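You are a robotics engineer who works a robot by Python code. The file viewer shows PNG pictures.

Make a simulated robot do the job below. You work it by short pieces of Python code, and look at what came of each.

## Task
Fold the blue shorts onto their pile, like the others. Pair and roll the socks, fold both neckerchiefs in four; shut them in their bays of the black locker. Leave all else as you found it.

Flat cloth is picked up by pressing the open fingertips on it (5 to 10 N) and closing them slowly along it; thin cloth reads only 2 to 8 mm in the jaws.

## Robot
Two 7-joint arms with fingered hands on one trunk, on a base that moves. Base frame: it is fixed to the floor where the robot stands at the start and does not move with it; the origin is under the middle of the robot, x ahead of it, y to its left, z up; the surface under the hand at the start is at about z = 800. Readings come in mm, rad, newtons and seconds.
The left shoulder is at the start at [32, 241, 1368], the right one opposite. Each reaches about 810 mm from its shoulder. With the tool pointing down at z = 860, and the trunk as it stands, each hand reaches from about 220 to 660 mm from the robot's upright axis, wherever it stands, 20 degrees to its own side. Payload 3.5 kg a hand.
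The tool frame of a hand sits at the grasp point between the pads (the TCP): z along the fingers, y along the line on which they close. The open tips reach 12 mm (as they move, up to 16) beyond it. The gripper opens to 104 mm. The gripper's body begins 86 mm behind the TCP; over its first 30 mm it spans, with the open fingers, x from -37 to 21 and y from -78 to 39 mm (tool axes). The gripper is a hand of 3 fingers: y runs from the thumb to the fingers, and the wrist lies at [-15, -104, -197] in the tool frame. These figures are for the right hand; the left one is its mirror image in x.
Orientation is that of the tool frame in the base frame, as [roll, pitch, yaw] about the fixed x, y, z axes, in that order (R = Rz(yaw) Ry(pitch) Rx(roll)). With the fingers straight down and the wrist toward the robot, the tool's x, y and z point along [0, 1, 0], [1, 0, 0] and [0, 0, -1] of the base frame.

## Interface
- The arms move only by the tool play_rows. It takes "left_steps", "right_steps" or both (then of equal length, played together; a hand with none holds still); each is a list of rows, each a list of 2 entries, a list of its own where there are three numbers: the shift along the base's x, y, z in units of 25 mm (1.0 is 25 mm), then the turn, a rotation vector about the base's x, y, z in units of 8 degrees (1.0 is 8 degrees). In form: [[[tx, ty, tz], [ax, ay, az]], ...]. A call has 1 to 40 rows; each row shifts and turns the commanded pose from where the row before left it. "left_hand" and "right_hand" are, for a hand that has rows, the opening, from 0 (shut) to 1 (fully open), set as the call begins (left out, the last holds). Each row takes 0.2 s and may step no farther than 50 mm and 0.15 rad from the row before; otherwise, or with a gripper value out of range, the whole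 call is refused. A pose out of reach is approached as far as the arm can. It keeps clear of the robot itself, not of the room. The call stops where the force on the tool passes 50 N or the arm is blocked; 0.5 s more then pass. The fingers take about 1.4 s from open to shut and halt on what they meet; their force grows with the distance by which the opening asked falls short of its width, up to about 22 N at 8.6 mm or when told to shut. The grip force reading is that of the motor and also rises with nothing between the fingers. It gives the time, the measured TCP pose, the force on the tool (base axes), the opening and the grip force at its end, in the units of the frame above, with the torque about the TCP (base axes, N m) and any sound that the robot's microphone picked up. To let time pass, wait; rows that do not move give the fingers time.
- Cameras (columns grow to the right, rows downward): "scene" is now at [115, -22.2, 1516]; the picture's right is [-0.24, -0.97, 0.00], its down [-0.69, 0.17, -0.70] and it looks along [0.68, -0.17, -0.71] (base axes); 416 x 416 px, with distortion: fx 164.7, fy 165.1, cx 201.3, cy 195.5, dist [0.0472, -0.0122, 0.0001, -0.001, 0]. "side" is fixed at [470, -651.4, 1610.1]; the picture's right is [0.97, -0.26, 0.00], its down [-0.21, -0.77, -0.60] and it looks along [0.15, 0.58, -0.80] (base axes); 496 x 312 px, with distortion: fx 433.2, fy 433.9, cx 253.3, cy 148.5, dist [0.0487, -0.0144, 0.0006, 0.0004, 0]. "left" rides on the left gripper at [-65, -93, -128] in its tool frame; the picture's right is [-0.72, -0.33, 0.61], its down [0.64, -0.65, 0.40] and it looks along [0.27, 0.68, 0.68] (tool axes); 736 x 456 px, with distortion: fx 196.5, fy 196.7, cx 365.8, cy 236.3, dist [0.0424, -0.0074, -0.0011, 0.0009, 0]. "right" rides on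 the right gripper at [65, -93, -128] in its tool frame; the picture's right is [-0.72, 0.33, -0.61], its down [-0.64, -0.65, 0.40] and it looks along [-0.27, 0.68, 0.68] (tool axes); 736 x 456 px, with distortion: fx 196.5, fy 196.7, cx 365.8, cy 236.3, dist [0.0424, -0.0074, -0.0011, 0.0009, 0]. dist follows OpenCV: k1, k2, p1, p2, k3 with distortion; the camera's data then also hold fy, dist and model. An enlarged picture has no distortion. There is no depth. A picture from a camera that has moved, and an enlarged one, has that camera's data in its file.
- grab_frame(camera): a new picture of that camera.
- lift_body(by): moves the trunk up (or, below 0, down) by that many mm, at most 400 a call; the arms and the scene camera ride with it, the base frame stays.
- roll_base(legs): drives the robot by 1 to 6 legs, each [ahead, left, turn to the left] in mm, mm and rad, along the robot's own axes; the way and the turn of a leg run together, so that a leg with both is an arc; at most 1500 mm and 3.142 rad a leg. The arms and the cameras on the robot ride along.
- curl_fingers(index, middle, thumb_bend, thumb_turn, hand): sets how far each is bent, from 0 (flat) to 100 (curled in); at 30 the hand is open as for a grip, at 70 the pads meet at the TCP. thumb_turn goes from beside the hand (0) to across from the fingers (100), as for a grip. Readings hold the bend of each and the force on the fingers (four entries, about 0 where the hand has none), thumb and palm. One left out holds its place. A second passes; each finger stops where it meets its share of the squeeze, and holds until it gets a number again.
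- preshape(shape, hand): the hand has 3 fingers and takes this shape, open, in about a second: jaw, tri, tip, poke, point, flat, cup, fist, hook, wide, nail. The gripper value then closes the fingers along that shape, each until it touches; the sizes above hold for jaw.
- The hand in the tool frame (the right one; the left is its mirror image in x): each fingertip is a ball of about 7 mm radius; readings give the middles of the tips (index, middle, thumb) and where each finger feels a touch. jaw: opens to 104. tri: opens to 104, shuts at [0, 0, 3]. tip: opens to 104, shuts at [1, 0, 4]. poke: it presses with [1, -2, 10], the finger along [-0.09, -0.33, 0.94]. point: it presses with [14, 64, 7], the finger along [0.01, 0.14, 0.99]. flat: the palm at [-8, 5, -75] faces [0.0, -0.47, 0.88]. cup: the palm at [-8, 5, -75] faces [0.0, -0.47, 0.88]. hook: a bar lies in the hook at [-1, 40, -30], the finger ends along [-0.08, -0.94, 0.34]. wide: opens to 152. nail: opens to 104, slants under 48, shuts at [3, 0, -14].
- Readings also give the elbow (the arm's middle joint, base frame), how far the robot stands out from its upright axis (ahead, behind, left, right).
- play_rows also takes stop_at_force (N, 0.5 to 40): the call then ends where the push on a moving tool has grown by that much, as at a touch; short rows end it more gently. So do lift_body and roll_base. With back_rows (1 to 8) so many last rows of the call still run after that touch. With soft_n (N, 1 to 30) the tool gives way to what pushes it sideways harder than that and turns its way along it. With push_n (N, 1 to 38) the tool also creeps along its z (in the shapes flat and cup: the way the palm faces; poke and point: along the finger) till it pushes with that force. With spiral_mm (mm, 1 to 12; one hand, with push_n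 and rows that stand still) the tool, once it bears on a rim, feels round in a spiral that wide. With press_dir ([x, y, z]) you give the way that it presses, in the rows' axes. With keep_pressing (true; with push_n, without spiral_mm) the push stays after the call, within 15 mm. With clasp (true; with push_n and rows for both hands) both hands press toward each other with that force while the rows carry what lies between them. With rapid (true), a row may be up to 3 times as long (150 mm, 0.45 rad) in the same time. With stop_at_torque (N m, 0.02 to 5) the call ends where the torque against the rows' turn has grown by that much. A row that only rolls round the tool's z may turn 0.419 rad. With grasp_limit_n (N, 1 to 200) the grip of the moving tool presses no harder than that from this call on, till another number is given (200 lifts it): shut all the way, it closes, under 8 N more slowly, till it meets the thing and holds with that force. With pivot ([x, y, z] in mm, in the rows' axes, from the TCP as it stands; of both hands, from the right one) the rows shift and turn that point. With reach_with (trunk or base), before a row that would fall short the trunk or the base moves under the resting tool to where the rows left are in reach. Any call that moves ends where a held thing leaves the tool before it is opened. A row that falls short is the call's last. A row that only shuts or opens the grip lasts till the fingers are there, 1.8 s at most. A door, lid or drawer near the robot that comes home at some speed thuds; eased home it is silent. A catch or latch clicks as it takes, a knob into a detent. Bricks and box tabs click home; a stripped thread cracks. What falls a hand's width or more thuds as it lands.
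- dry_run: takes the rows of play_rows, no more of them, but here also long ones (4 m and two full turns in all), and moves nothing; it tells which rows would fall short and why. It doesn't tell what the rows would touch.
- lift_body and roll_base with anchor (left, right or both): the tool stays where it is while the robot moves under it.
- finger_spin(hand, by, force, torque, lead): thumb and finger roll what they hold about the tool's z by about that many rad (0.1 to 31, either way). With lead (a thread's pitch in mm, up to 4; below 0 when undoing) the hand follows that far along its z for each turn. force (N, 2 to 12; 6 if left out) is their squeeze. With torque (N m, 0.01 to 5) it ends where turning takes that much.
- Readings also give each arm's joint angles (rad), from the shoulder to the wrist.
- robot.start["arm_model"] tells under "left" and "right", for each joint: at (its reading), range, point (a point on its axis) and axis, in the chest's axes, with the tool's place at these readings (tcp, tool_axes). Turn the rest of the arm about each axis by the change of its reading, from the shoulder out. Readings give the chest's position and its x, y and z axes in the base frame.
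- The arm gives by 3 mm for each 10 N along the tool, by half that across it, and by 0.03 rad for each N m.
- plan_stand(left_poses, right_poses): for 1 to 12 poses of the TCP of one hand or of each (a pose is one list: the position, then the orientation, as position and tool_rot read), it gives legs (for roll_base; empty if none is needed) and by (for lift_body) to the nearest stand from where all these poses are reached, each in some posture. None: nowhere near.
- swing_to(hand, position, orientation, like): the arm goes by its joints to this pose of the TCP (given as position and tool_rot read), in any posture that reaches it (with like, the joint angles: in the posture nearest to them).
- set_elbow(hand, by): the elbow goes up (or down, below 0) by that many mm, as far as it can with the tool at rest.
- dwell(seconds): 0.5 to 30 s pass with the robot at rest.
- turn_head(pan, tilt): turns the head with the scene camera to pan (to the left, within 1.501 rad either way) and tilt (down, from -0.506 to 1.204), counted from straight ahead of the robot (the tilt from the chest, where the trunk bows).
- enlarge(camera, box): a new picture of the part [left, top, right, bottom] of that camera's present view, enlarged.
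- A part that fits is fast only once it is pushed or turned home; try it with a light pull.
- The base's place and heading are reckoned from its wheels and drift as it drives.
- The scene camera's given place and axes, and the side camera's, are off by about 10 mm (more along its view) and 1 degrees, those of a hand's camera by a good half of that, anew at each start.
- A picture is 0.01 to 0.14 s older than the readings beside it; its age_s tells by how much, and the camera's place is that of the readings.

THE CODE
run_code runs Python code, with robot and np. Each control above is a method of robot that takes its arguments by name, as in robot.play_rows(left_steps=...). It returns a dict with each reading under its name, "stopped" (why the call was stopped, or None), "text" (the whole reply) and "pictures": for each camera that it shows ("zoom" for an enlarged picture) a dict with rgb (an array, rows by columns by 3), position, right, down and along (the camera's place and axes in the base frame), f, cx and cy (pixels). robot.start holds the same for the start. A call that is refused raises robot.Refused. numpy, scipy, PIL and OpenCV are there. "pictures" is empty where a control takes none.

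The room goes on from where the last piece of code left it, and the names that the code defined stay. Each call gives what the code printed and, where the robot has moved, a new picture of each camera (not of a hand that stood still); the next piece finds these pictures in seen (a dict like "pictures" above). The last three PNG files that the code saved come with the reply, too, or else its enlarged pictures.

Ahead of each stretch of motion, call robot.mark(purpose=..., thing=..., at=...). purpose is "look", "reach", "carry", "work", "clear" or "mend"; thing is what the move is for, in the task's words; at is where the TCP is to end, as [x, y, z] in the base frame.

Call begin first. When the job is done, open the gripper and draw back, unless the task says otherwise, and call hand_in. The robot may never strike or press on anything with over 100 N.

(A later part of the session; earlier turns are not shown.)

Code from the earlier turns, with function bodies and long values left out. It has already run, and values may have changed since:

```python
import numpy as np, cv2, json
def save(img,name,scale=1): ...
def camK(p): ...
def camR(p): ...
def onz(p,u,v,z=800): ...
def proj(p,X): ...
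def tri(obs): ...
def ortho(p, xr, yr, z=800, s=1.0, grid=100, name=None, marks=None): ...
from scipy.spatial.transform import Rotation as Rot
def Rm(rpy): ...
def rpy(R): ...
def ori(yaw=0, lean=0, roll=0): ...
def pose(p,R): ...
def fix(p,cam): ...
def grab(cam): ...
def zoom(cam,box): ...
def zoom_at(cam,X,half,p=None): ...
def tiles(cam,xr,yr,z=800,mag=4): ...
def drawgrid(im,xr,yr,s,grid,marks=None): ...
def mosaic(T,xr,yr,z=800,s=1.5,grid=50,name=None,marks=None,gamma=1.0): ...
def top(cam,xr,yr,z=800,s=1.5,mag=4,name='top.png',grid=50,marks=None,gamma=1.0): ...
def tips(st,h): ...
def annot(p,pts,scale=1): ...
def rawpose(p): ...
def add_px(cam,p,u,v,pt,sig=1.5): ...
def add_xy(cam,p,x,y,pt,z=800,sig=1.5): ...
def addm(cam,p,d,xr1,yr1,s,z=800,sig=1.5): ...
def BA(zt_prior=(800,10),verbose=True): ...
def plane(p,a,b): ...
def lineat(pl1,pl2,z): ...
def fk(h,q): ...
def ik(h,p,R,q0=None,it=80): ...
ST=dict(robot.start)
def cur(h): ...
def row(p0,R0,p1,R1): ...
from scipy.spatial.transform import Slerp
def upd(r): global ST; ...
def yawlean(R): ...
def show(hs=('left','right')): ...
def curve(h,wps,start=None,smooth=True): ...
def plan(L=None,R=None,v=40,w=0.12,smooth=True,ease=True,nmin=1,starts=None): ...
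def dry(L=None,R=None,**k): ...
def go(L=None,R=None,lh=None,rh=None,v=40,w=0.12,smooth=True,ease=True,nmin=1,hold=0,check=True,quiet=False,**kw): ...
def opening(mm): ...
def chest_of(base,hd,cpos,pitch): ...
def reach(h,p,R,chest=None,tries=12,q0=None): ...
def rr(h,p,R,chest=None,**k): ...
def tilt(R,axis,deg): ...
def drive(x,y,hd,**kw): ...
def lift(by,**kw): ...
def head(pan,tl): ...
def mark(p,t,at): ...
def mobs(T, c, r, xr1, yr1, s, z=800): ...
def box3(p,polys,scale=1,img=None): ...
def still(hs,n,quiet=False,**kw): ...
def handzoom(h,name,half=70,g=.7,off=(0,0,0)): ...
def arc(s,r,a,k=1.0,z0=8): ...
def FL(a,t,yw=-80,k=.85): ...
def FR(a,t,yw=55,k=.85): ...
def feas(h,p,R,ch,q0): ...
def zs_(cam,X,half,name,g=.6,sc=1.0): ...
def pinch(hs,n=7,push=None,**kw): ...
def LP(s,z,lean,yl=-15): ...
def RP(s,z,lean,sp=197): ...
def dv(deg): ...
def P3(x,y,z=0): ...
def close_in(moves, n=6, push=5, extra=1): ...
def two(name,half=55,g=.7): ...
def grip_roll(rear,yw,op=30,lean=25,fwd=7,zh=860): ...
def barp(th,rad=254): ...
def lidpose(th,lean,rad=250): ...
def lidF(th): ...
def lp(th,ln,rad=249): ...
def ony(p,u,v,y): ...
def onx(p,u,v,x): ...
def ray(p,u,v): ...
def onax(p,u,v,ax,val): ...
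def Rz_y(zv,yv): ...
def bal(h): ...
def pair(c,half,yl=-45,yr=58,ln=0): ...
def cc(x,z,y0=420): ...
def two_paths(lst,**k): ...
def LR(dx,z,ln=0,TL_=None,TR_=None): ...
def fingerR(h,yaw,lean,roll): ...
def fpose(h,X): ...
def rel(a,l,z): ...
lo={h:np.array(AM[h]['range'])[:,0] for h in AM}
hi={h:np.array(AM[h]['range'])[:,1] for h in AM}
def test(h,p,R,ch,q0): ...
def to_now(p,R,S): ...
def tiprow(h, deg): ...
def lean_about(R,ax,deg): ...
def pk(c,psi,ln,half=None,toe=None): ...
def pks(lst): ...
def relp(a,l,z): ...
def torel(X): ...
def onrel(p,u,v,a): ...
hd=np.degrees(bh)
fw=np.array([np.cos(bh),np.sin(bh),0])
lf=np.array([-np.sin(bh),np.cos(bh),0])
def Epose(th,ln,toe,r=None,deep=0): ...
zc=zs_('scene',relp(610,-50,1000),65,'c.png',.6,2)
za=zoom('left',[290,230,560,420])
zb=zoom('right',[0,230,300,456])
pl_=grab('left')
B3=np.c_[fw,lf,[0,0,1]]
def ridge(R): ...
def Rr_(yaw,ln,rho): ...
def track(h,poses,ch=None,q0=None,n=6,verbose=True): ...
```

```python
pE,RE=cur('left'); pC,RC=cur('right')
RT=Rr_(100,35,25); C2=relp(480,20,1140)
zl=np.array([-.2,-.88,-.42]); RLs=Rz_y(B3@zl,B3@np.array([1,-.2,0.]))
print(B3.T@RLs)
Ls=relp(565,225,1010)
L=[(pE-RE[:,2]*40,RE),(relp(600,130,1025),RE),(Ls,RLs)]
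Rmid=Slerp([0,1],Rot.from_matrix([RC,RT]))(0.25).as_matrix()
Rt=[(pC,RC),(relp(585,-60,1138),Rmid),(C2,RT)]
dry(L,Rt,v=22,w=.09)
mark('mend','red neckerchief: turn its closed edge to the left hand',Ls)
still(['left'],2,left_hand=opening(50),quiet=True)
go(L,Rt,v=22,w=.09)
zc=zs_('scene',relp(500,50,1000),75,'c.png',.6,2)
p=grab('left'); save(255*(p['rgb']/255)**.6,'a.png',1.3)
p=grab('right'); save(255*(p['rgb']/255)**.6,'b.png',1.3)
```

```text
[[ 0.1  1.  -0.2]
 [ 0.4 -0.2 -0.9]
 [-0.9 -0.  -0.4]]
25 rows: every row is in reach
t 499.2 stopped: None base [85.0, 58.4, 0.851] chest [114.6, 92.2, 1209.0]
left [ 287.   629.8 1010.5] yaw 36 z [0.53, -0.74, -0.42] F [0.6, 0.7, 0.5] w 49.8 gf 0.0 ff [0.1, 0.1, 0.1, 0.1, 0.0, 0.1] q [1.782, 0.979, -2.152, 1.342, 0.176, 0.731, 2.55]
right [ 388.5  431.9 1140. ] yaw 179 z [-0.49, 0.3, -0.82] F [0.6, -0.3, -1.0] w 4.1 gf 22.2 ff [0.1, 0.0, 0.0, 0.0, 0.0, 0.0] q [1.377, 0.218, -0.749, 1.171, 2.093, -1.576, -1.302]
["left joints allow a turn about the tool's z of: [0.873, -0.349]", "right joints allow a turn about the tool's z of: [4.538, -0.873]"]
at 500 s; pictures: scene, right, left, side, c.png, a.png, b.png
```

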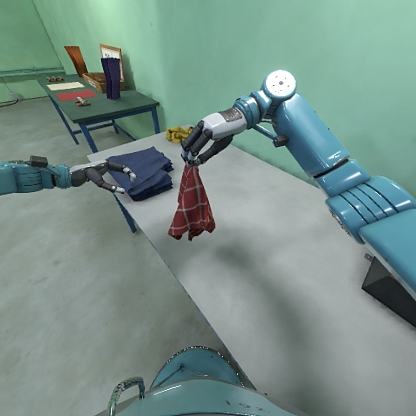

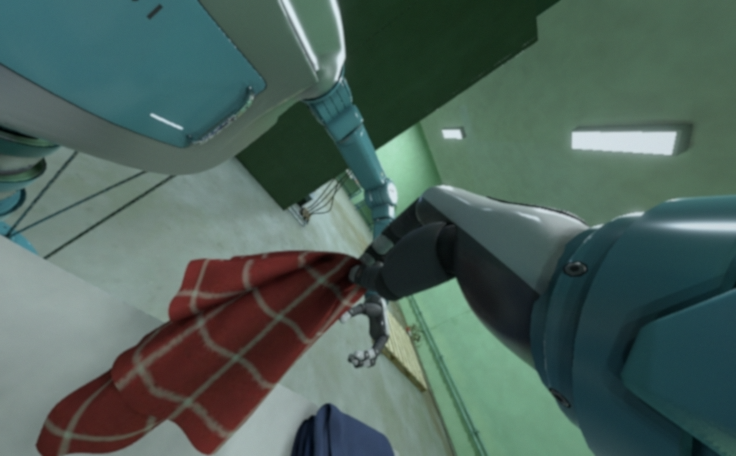

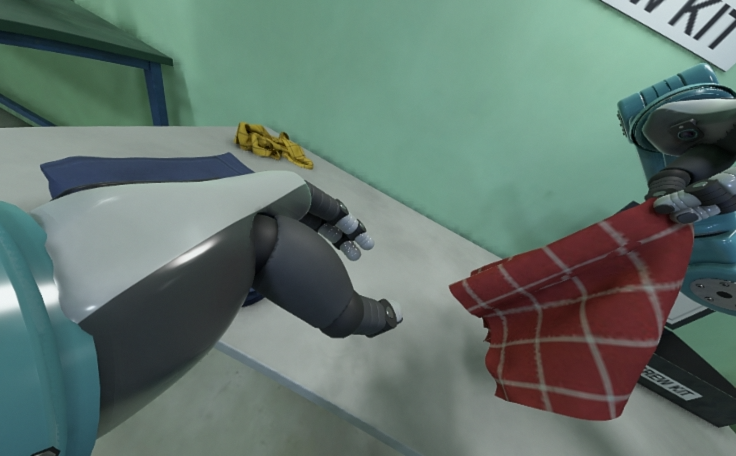

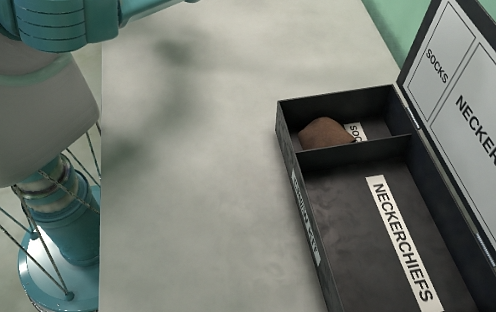

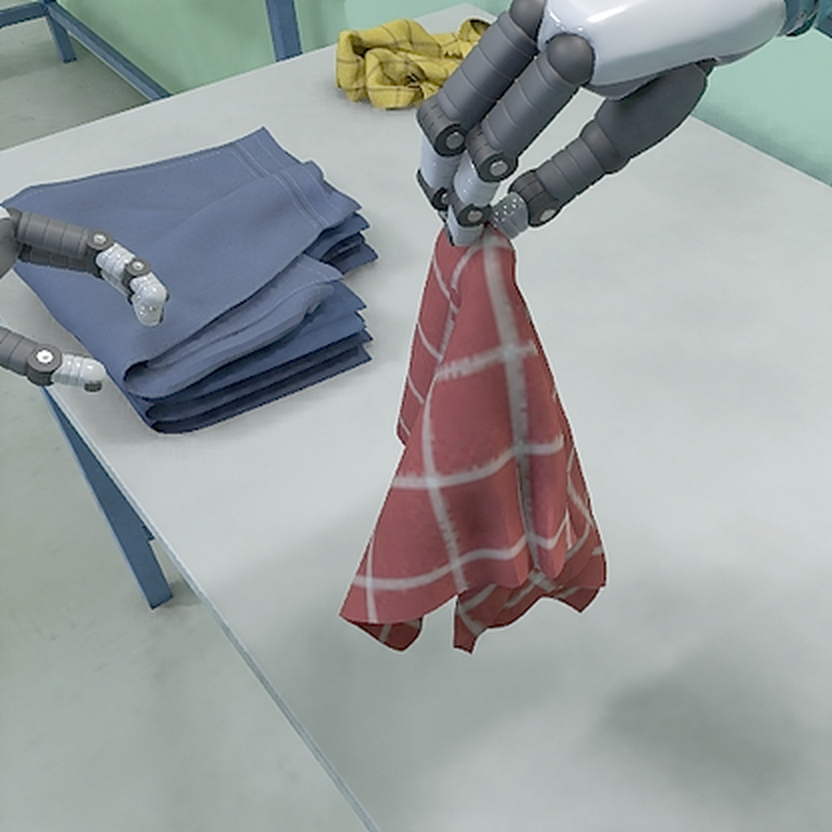

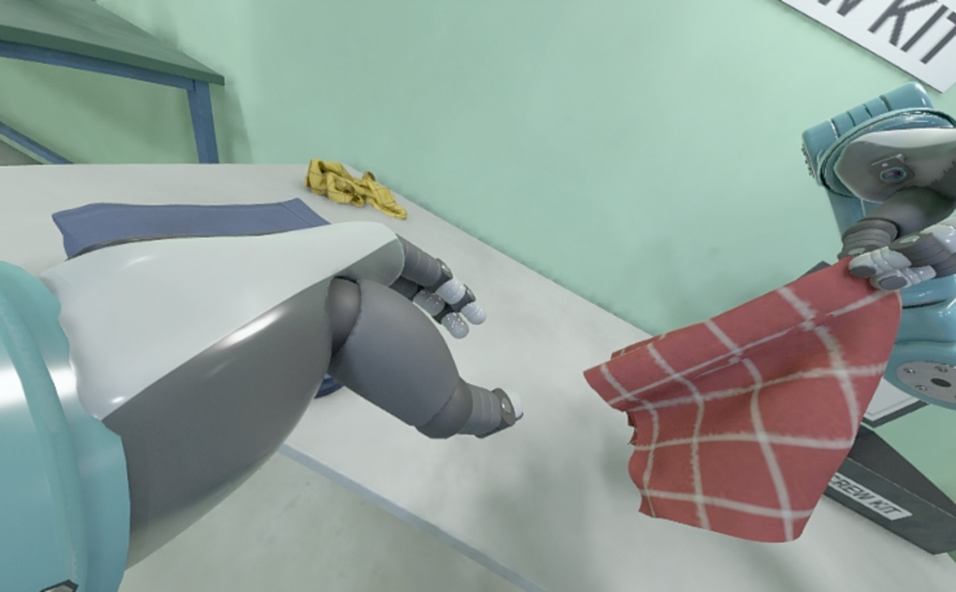

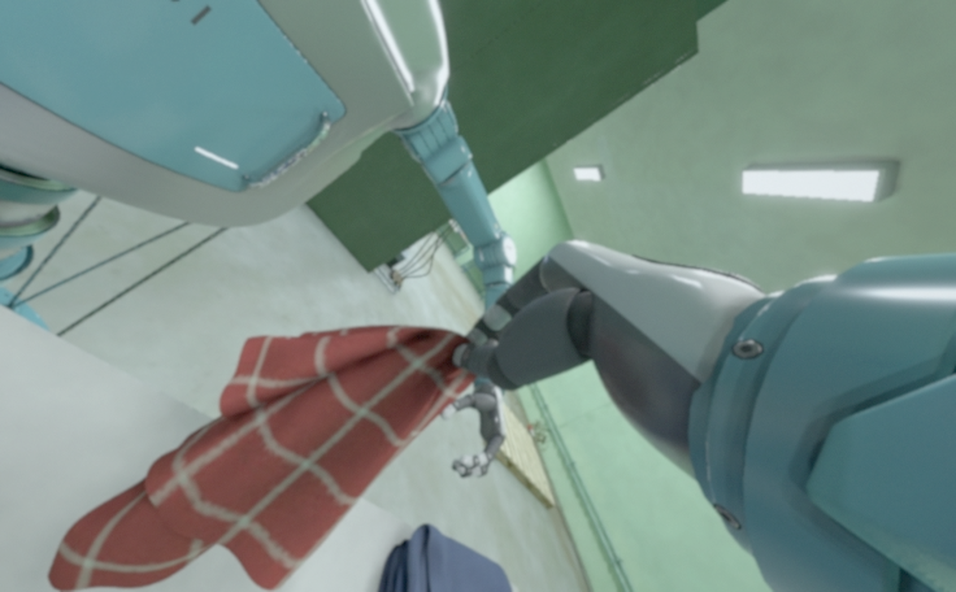

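```python
za=zoom('left',[420,220,600,332]); save(255*(za['rgb']/255)**.6,'a.png',1.3)
zb=zoom('right',[100,300,350,456]); save(255*(zb['rgb']/255)**.6,'b.png',1.3)
pl_=grab('left'); pr_=grab('right')
def T3(*obs):
    X,e=tri(list(obs)); return torel(X).round(),e
print('F2',T3((pl_,585/1.3,372/1.3),(zc,400/2,438/2)))
print('F2?',T3((pl_,585/1.3,372/1.3),(pr_,275/1.3,585/1.3)))
print('F1',T3((pl_,612/1.3,355/1.3),(pr_,275/1.3,585/1.3)))
print('F1 scene',T3((pl_,612/1.3,355/1.3),(zc,400/2,438/2)))
print('E1',T3((pl_,800/1.3,540/1.3),(zc,342/2,615/2)),T3((pr_,248/1.3,340/1.3),(zc,342/2,615/2)))
print('C',torel(cur('right')[0]))
zc2=zs_('scene',relp(540,60,1010),35,'c.png',.6,2)
```

```text
F2 (array([537.,  61., 957.]), [9.6, 9.6])
F2? (array([554.,  16., 939.]), [2.7, 2.7])
F1 (array([549.,  -5., 971.]), [0.2, 0.2])
F1 scene (array([526.,  56., 984.]), [19.4, 19.4])
E1 (array([ 386.,   69., 1000.]), [4.6, 4.6]) (array([385.,  55., 965.]), [25.8, 25.8])
C [ 480.9   18.  1140. ]
at 502 s; pictures: a.png, b.png, c.png
```

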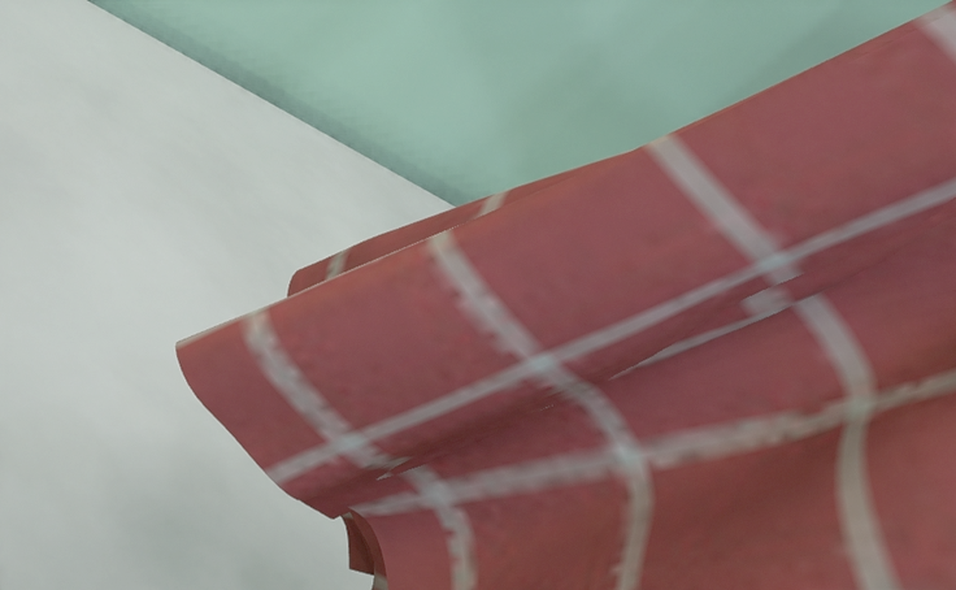

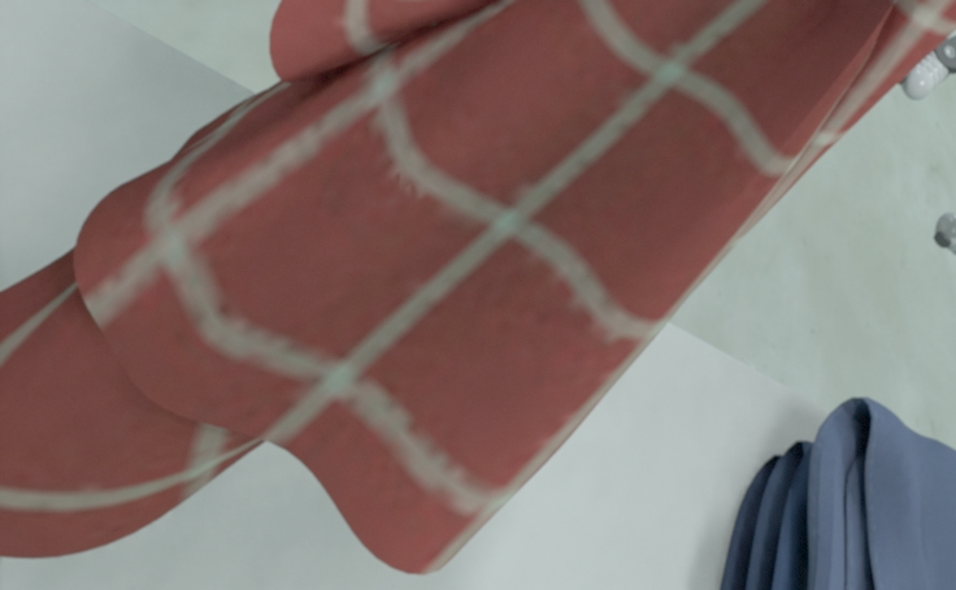

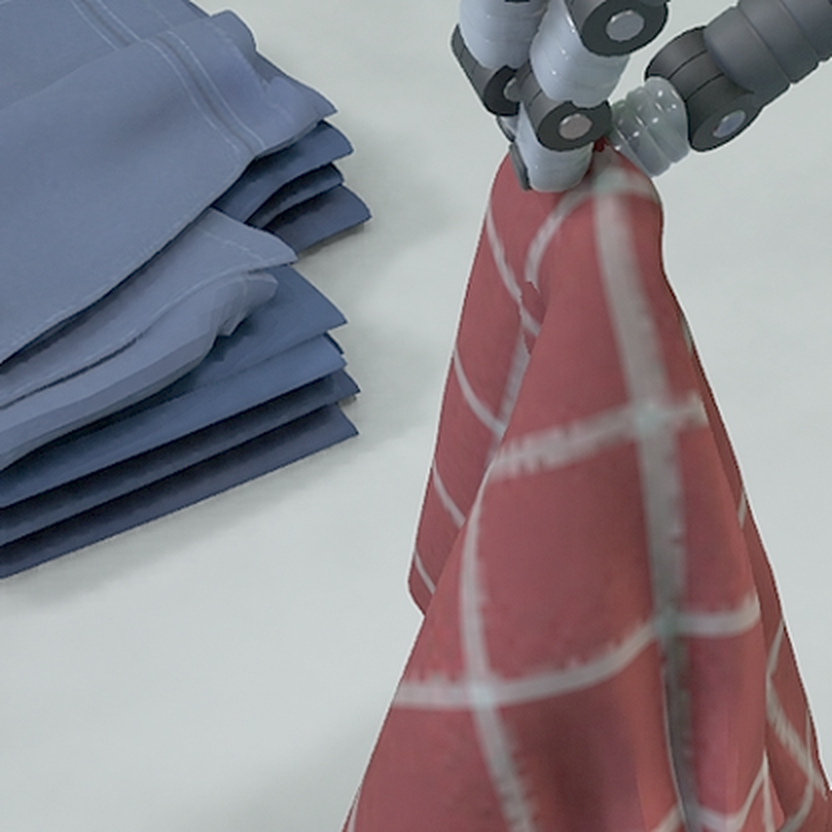

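```python
za=zoom('left',[420,180,736,376]); save(255*(za['rgb']/255)**.6,'a.png',1.3)
zb=zoom('right',[20,230,384,456]); save(255*(zb['rgb']/255)**.6,'b.png',1.3)
zc=zs_('scene',relp(480,20,1020),55,'c.png',.6,2)
```

```text
at 502 s; pictures: a.png, b.png, c.png
```

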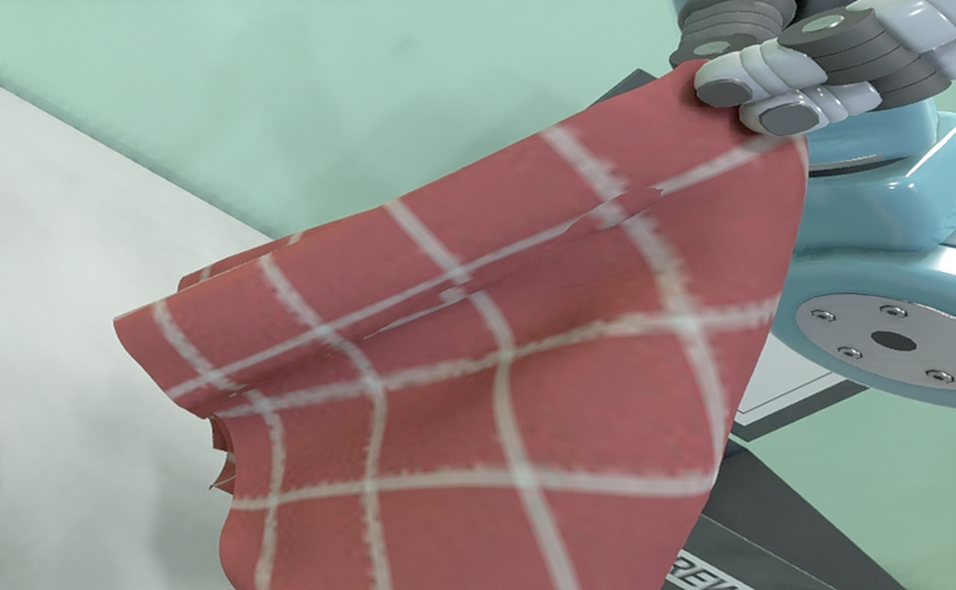

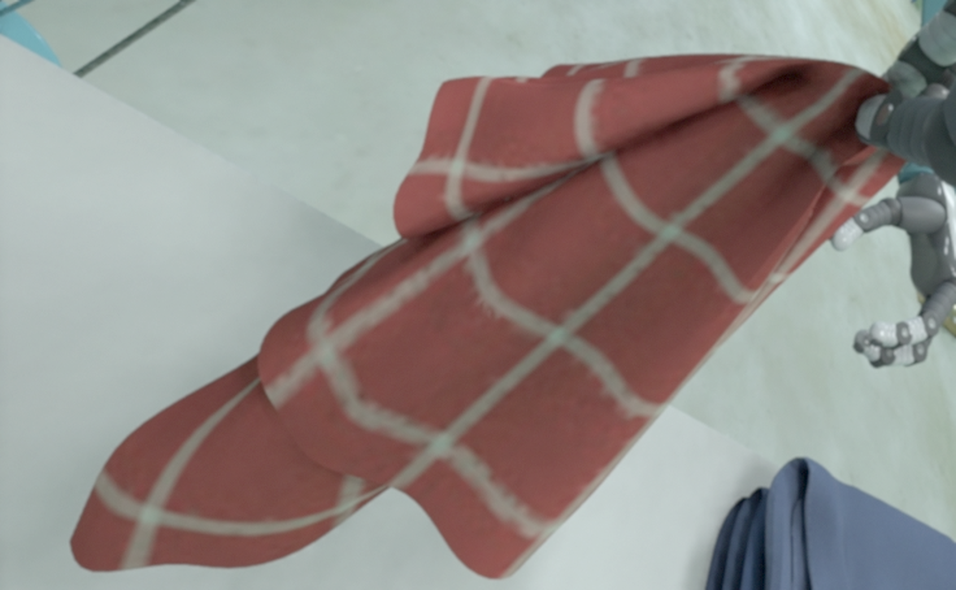

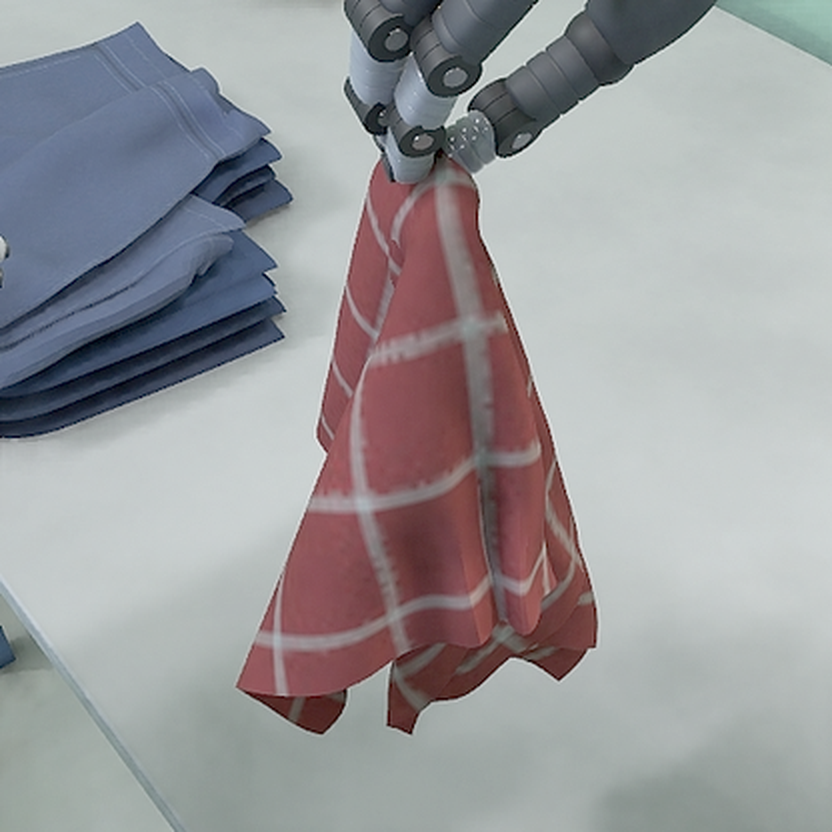

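```python
s=1.3
print('F2 tip',T3((za,115/s,318/s),(zc,318/2,437/2)))
for a,b in (((160,300),(321,412)),((265,255),(332,362)),((390,202),(346,288)),((548,130),(368,192))):
    print('  line',T3((za,a[0]/s,a[1]/s),(zc,b[0]/2,b[1]/2)))
print('F1 tip',T3((za,181/s,282/s),(zb,503/s,577/s)))
for a,b in (((208,266),(548,525)),((297,233),(660,408))):
    print('  line',T3((za,a[0]/s,a[1]/s),(zb,b[0]/s,b[1]/s)))
# scene camera's bias: the right fingertips
print(proj(zc,tips(ST,'right'))*2, proj(za,tips(ST,'right'))*s)
o,dv=ray(za,115/s,318/s); pC=cur('right')[0]
for t in range(170,290,15):
    X=o+dv*t; print(t,torel(X).round(),round(np.linalg.norm(X-pC)),(proj(zc,X)*2).round())
```

```text
F2 tip (array([539.,  63., 959.]), [9.2, 9.2])
  line (array([533.,  60., 980.]), [8.9, 8.9])
  line (array([ 520.,   51., 1022.]), [9.8, 9.8])
  line (array([ 510.,   43., 1065.]), [7.5, 7.5])
  line (array([ 501.,   33., 1110.]), [5.0, 5.0])
F1 tip (array([550.,  -6., 971.]), [1.1, 1.1])
  line (array([545.,  -3., 989.]), [0.4, 0.4])
  line (array([ 531.,    4., 1031.]), [0.5, 0.5])
[[383.  135.4]
 [374.  109.9]
 [421.  136.3]] [[764.6 117.4]
 [718.3  88.3]
 [697.4 115.2]]
170 [ 524.  182. 1034.] 200 [[-15. 304.]]
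185 [ 526.  169. 1027.] 194 [[ 26. 315.]]
200 [ 529.  157. 1020.] 190 [[ 66. 326.]]
215 [ 531.  144. 1012.] 186 [[104. 336.]]
230 [ 533.  131. 1005.] 184 [[142. 346.]]
245 [536. 118. 997.] 182 [[178. 355.]]
260 [538. 105. 990.] 182 [[214. 365.]]
275 [540.  92. 983.] 184 [[248. 374.]]
at 502 s; pictures: none, as the robot has not moved
```

```python
pC,RC=cur('right')
def dirh(az): return B3@np.array([np.cos(np.radians(az)),np.sin(np.radians(az)),0])
def Lgrasp(C,phi,e,back=0,r=50,dz=-151):
    z=-dirh(phi)*np.cos(np.radians(e))-np.array([0,0,np.sin(np.radians(e))]); R=Rz_y(z,dirh(phi-90))
    return C+dirh(phi)*r+[0,0,dz]-z*back,R
res=[]
cp,cR=np.array(ST['chest position']),np.array(ST['chest axes']).T
def sol(h,p,R,q0):
    q,ep,er,pts=ik(h,cR.T@(p-cp),cR.T@R,q0); m=np.minimum(q-lo[h],hi[h]-q); return q,ep+er*3,m,cR@pts[3]+cp
for a in (360,400,440,480):
  for l in (20,80,140,200):
    for D in (15,30,45,60):
      C=relp(a,l,1150); Rn=Rot.from_euler('z',D,degrees=True).as_matrix()@RC
      qr,er,mr,elr=sol('right',C,Rn,ST['right_joint angles'])
      if er>2: continue
      ql,el,ml,ell=sol('left',*Lgrasp(C,12+D,28),ST['left_joint angles'])
      qb,eb,mb,_=sol('left',*Lgrasp(C,12+D,28,60),ql)
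      if el>2 or eb>2: continue
      res.append((min(mr.min(),ml.min(),mb.min()),a,l,D,np.round(qr,2).tolist(),np.round(ql,2).tolist(),torel(elr).round(),torel(ell).round()))
for x in sorted(res,key=lambda x:-x[0])[:12]: print(x)
```

```text
(np.float64(0.4242456627467317), 360, 20, 15, [1.27, 0.26, -0.74, 1.6, 2.2, -1.58, -1.14], [1.78, 0.57, -2.14, 1.46, -0.01, 1.01, 2.45], array([ 342., -300., 1102.]), array([ 334.,  381., 1212.]))
(np.float64(0.4000778261238285), 400, 80, 15, [1.38, 0.06, -0.8, 1.26, 2.14, -1.61, -1.27], [1.74, 0.58, -2.15, 1.21, -0.02, 1.26, 2.41], array([ 357., -240., 1130.]), array([ 332.,  385., 1204.]))
(np.float64(0.3941182279730042), 360, 80, 15, [1.31, 0.11, -0.81, 1.49, 2.13, -1.52, -1.15], [1.79, 0.69, -2.17, 1.45, -0.05, 1.12, 2.41], array([ 351., -255., 1111.]), array([ 314.,  413., 1214.]))
(np.float64(0.3580934602914076), 360, 140, 15, [1.36, -0.04, -0.86, 1.33, 2.07, -1.47, -1.18], [1.8, 0.8, -2.2, 1.4, -0.09, 1.26, 2.38], array([ 354., -207., 1126.]), array([ 295.,  438., 1213.]))
(np.float64(0.3378222067011072), 400, 20, 15, [1.33, 0.21, -0.75, 1.38, 2.2, -1.67, -1.24], [1.73, 0.47, -2.12, 1.21, 0.01, 1.15, 2.45], array([ 351., -285., 1119.]), array([ 347.,  353., 1202.]))
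(np.float64(0.30435946968109484), 400, 140, 15, [1.43, -0.1, -0.84, 1.08, 2.09, -1.56, -1.32], [1.74, 0.67, -2.17, 1.15, -0.05, 1.39, 2.37], array([ 357., -191., 1147.]), array([ 318.,  408., 1203.]))
(np.float64(0.23210286645862954), 360, 80, 30, [1.39, -0.03, -0.83, 1.2, 2.22, -1.78, -1.34], [1.84, 0.9, -2.21, 1.72, -0.03, 0.83, 2.45], array([ 357., -211., 1135.]), array([ 272.,  462., 1220.]))
(np.float64(0.20080401092606615), 360, 140, 30, [1.46, -0.2, -0.86, 0.98, 2.17, -1.75, -1.43], [1.86, 1.01, -2.24, 1.65, -0.08, 0.99, 2.43], array([ 352., -160., 1157.]), array([ 247.,  483., 1218.]))
(np.float64(0.18664915743046806), 360, 200, 15, [1.43, -0.21, -0.9, 1.11, 2.04, -1.44, -1.26], [1.8, 0.87, -2.21, 1.3, -0.12, 1.42, 2.33], array([ 348., -156., 1146.]), array([ 279.,  456., 1211.]))
(np.float64(0.18480618637025792), 360, 20, 30, [1.34, 0.12, -0.78, 1.35, 2.29, -1.82, -1.3], [1.82, 0.77, -2.17, 1.75, 0.02, 0.68, 2.46], array([ 354., -258., 1121.]), array([ 300.,  433., 1218.]))
(np.float64(0.11932702239984705), 400, 80, 30, [1.49, -0.1, -0.83, 0.9, 2.21, -1.89, -1.5], [1.8, 0.8, -2.18, 1.52, 0.01, 0.93, 2.45], array([ 360., -191., 1165.]), array([ 294.,  440., 1215.]))
(np.float64(0.10390896481915424), 400, 200, 15, [1.52, -0.29, -0.87, 0.81, 2.07, -1.54, -1.42], [1.73, 0.73, -2.18, 1.03, -0.07, 1.55, 2.32], array([ 346., -135., 1174.]), array([ 307.,  423., 1198.]))
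at 502 s; pictures: none, as the robot has not moved
```

```python
C3=relp(380,50,1150); RC3=Rot.from_euler('z',20,degrees=True).as_matrix()@RC
pre=Lgrasp(C3,32,28,back=62)
mark('mend','red neckerchief: grip its closed edge',Lgrasp(C3,32,28)[0])
go([pre],[(C3,RC3)],lh=1.0,v=14,w=.06,hold=3)
import time
zc=zs_('scene',relp(400,60,1020),65,'c.png',.6,2)
za=zs_('left',relp(420,80,1010),120,'a.png',.6,1.3)
zb=zs_('right',relp(420,70,1000),120,'b.png',.6,1.3)
```

```text
t 505.4 stopped: None base [85.0, 58.4, 0.851] chest [114.4, 91.9, 1207.4]
left [ 314.4  482.8 1027.1] yaw -9 z [-0.14, -0.87, -0.47] F [-0.5, 0.1, -0.4] w 100.3 gf 0.2 ff [0.0, 0.1, 0.0, 0.1, 0.0, 0.0] q [1.787, 0.599, -2.121, 1.176, -0.005, 1.251, 2.491]
right [ 294.7  377.9 1149.4] yaw -161 z [-0.56, 0.11, -0.82] F [0.6, 1.1, 0.2] w 4.1 gf 22.0 ff [0.0, 0.0, 0.1, 0.0, 0.0, 0.1] q [1.351, 0.119, -0.794, 1.361, 2.201, -1.663, -1.251]
["left joints allow a turn about the tool's z of: [0.698, -0.524]", "right joints allow a turn about the tool's z of: [4.538, -1.571]"]
at 507 s; pictures: scene, right, left, side, c.png, a.png, b.png
```

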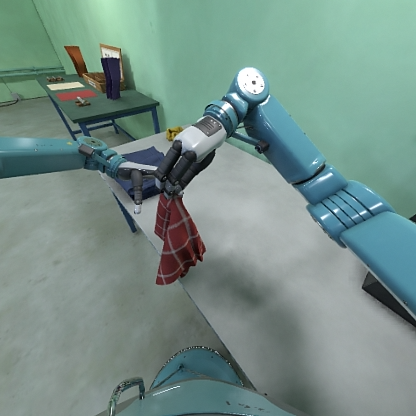

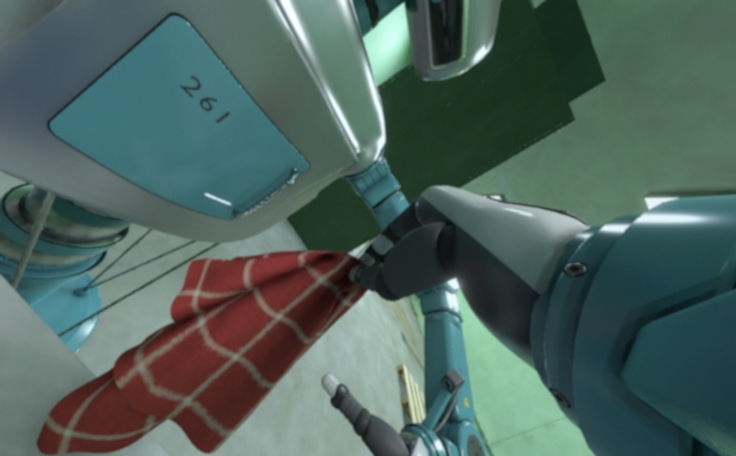

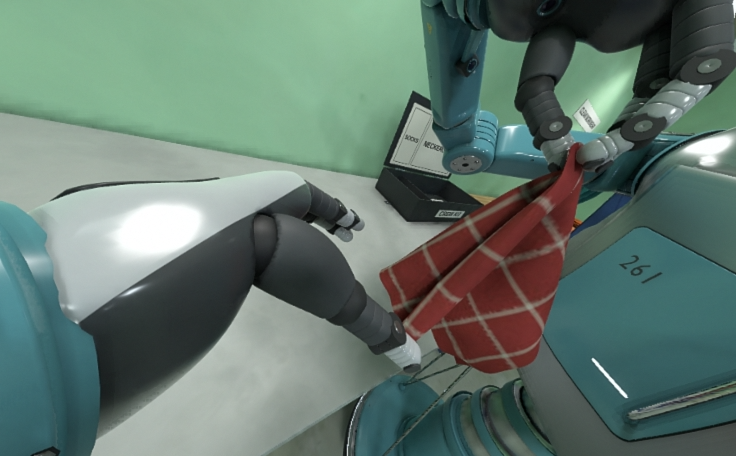

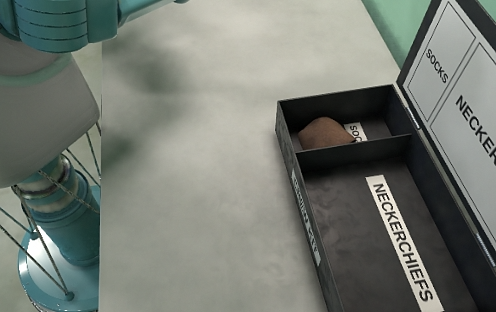

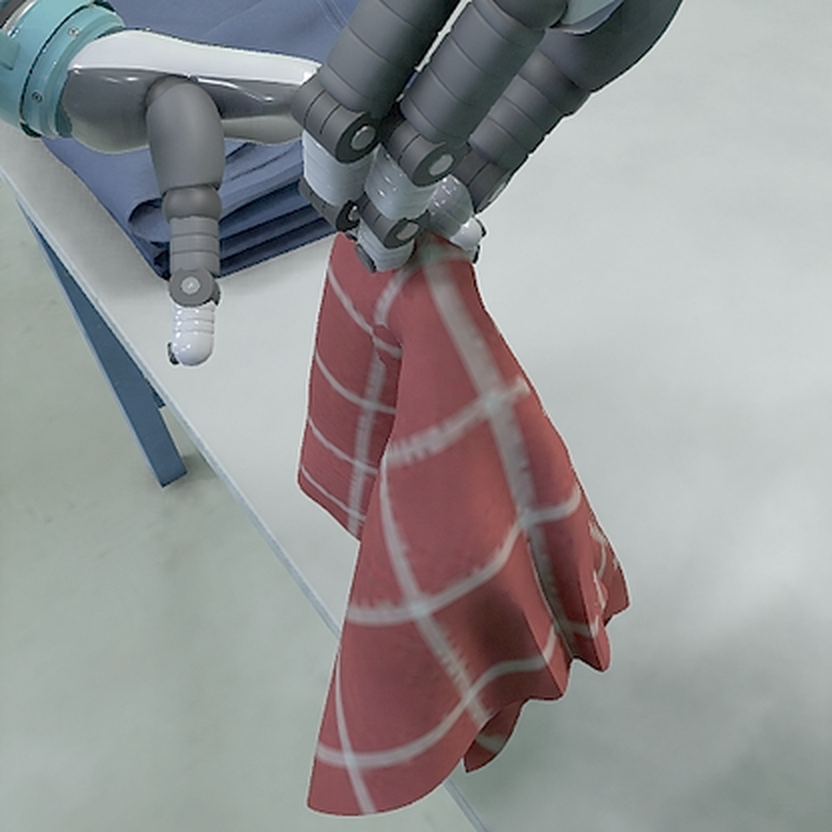

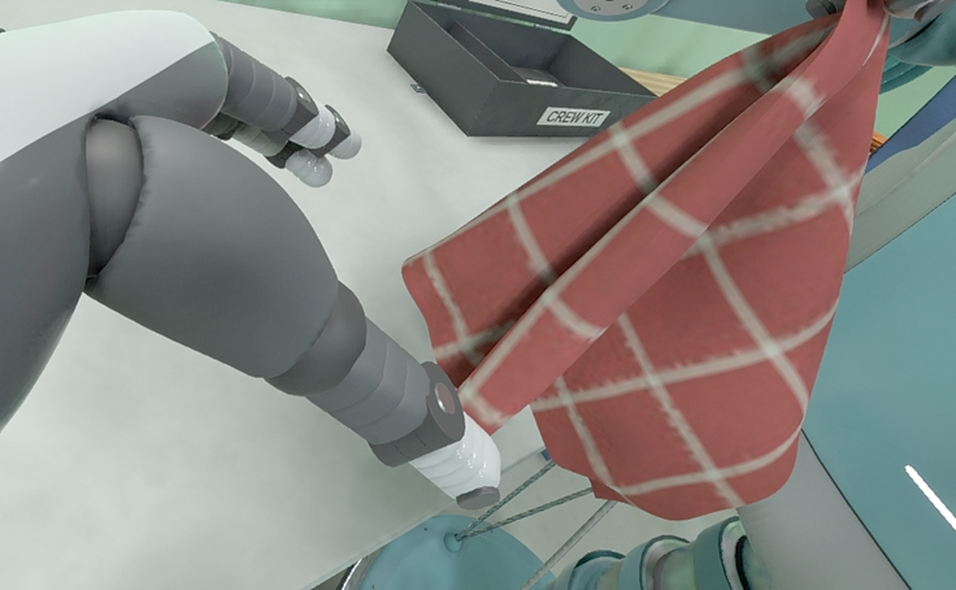

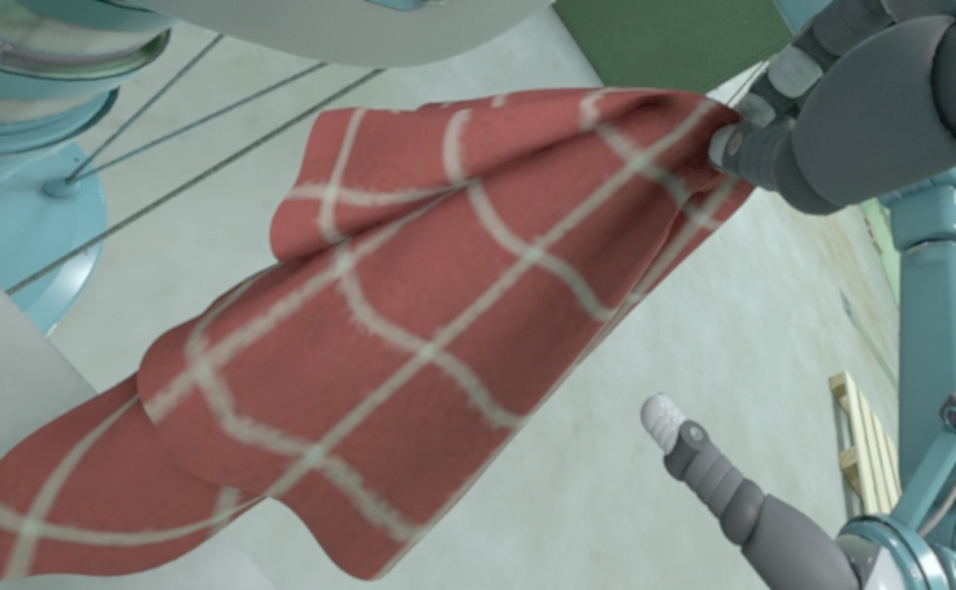

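```python
s=1.3; pL,RL=cur('left'); pC=cur('right')[0]
def tl(X): return (RL.T@(np.array(X)-pL)).round()
X1,e=tri([(za,403/s,265/s),(zb,375/s,580/s)]); print('F1',torel(X1).round(),e,'tool',tl(X1))
X,e=tri([(za,425/s,255/s),(zb,418/s,530/s)]); print('F1 line1',tl(X),e)
X,e=tri([(za,512/s,198/s),(zb,527/s,418/s)]); print('F1 line2',tl(X),e)
bias=np.array([[191,346]])-proj(zc,tips(ST,'left')[2:3])*2; print('scene bias at left thumb',bias)
for a,b in (((465,398),(303,468)),((548,292),(310,418)),((650,197),(317,350))):
    X,e=tri([(za,a[0]/s,a[1]/s),(zc,(b[0]-bias[0,0])/2,(b[1]-bias[0,1])/2)]); print('F2 line',tl(X),e,round(np.linalg.norm(X-pC)))
print('C tool',tl(pC))
```

```text
F1 [450.  50. 982.] [1.9, 1.9] tool [18. 38. 63.]
F1 line1 [ 4. 32. 60.] [0.9, 0.9]
F1 line2 [-42.  22.  49.] [1.6, 1.6]
scene bias at left thumb [[21.2 17.6]]
F2 line [ 16. -34.  59.] [5.4, 5.4] 178
F2 line [-33. -26.  50.] [7.9, 7.9] 128
F2 line [-76. -22.  39.] [5.4, 5.4] 84
C tool [-158.   -2.   37.]
at 507 s; pictures: none, as the robot has not moved
```

```python
Rg=Rot.from_rotvec(RL[:,1]*np.radians(-7)).as_matrix()@RL
print('ridge dir in new tool frame',(Rg.T@RL@np.array([1,0,.24])).round(2))
pg=pL+RL@np.array([-3,1,68])
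go([(pg,Rg)],v=14,hold=1)
za=zs_('left',pg,100,'a.png',.6,1.3)
zb=zs_('right',pg,100,'b.png',.6,1.3)
zc=zs_('scene',pg,55,'c.png',.6,2)
```

```text
ridge dir in new tool frame [1.  0.  0.1]
t 508.2 stopped: None base [85.0, 58.4, 0.851] chest [114.6, 92.1, 1207.6]
left [307.1 419.9 997.8] yaw -10 z [-0.15, -0.92, -0.36] F [-0.4, 0.0, -0.4] w 100.3 gf 0.0 ff [0.1, 0.0, 0.0, 0.0, 0.1, 0.0] q [1.719, 0.632, -2.14, 1.395, 0.061, 1.094, 2.445]
["left joints allow a turn about the tool's z of: [1.047, -0.524]"]
at 509 s; pictures: scene, left, side, a.png, b.png, c.png
```

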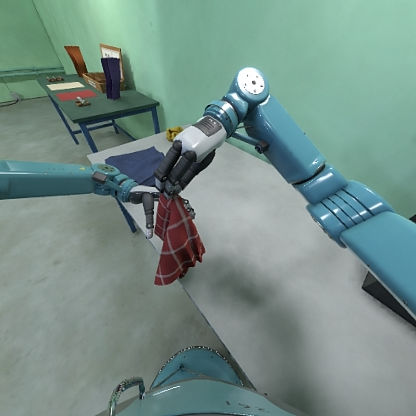

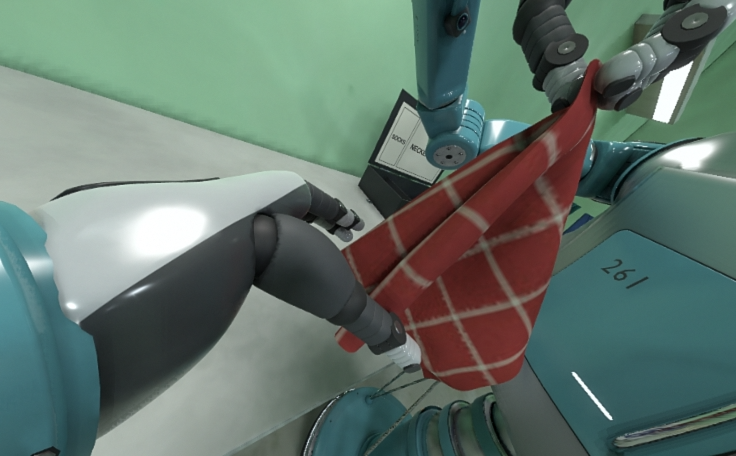

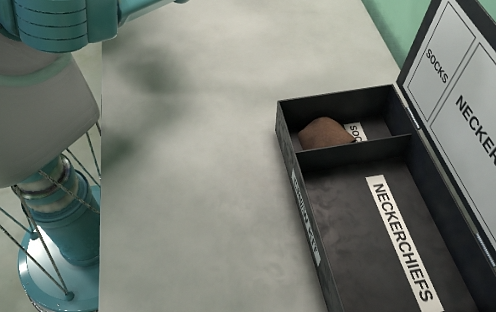

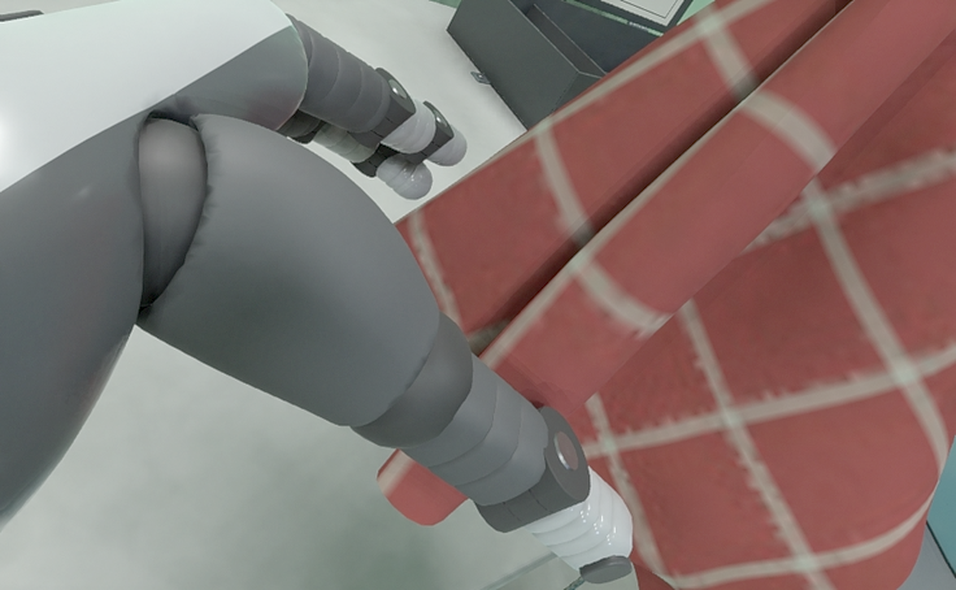

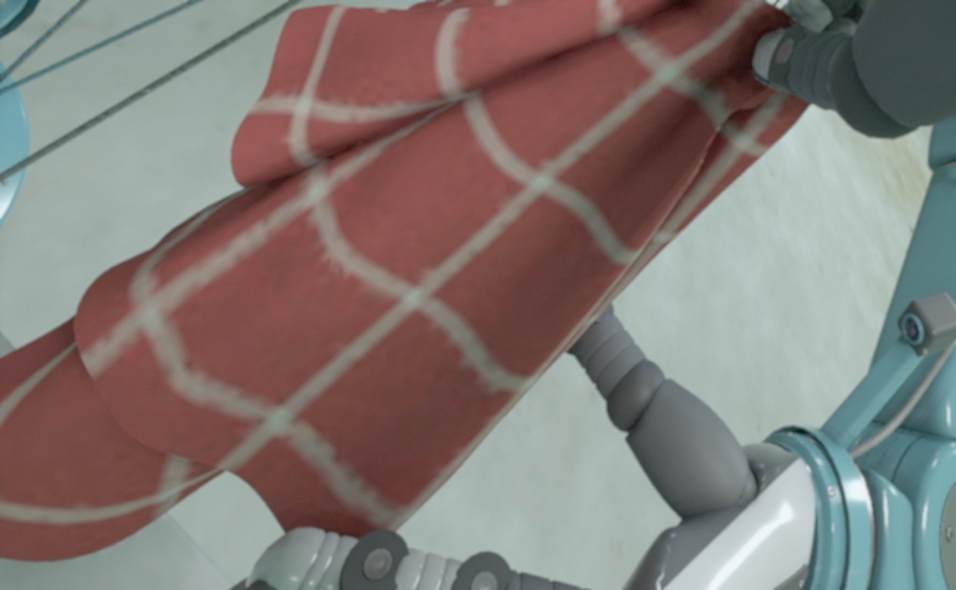

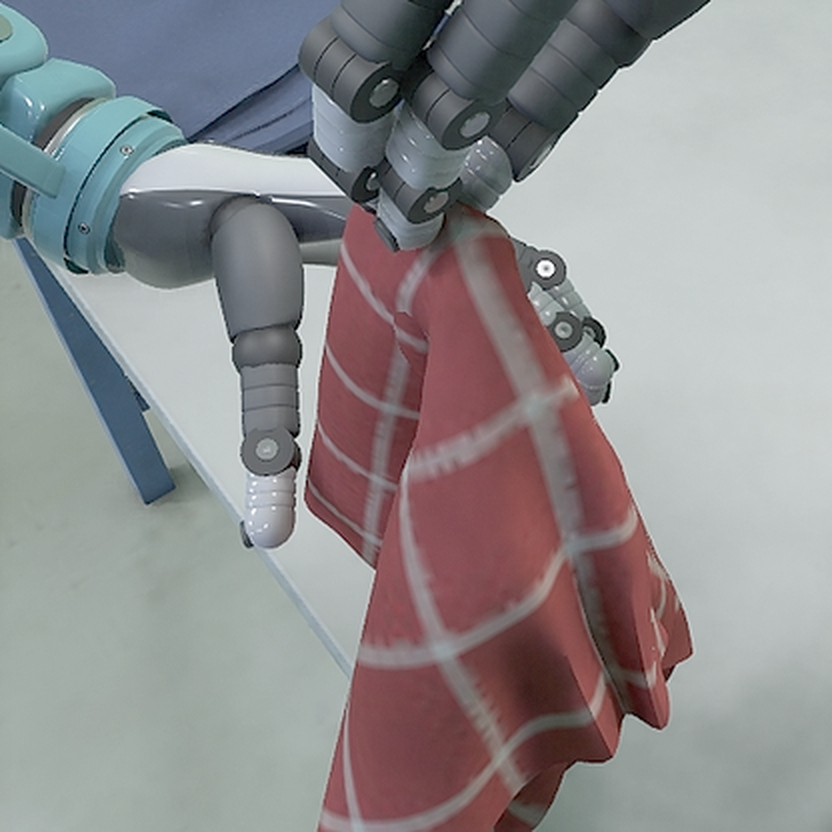

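```python
r=still(['left'],8,left_hand=0)
za=zs_('left',pg,80,'a.png',.6,1.3)
zb=zs_('right',pg,80,'b.png',.6,1.3)
zc=zs_('scene',pg,55,'c.png',.6,2)
```

```text
t 511.9 stopped: None base [85.0, 58.4, 0.851] chest [114.4, 91.9, 1207.6]
left [307.  419.9 998.1] yaw -10 z [-0.16, -0.92, -0.36] F [-0.4, 0.4, 0.4] w 12.1 gf 0.2 ff [0.0, 0.0, 0.0, 0.0, 0.0, 0.1] q [1.721, 0.632, -2.14, 1.393, 0.061, 1.096, 2.445]
["left joints allow a turn about the tool's z of: [1.047, -0.524]"]
at 513 s; pictures: scene, left, side, a.png, b.png, c.png
```

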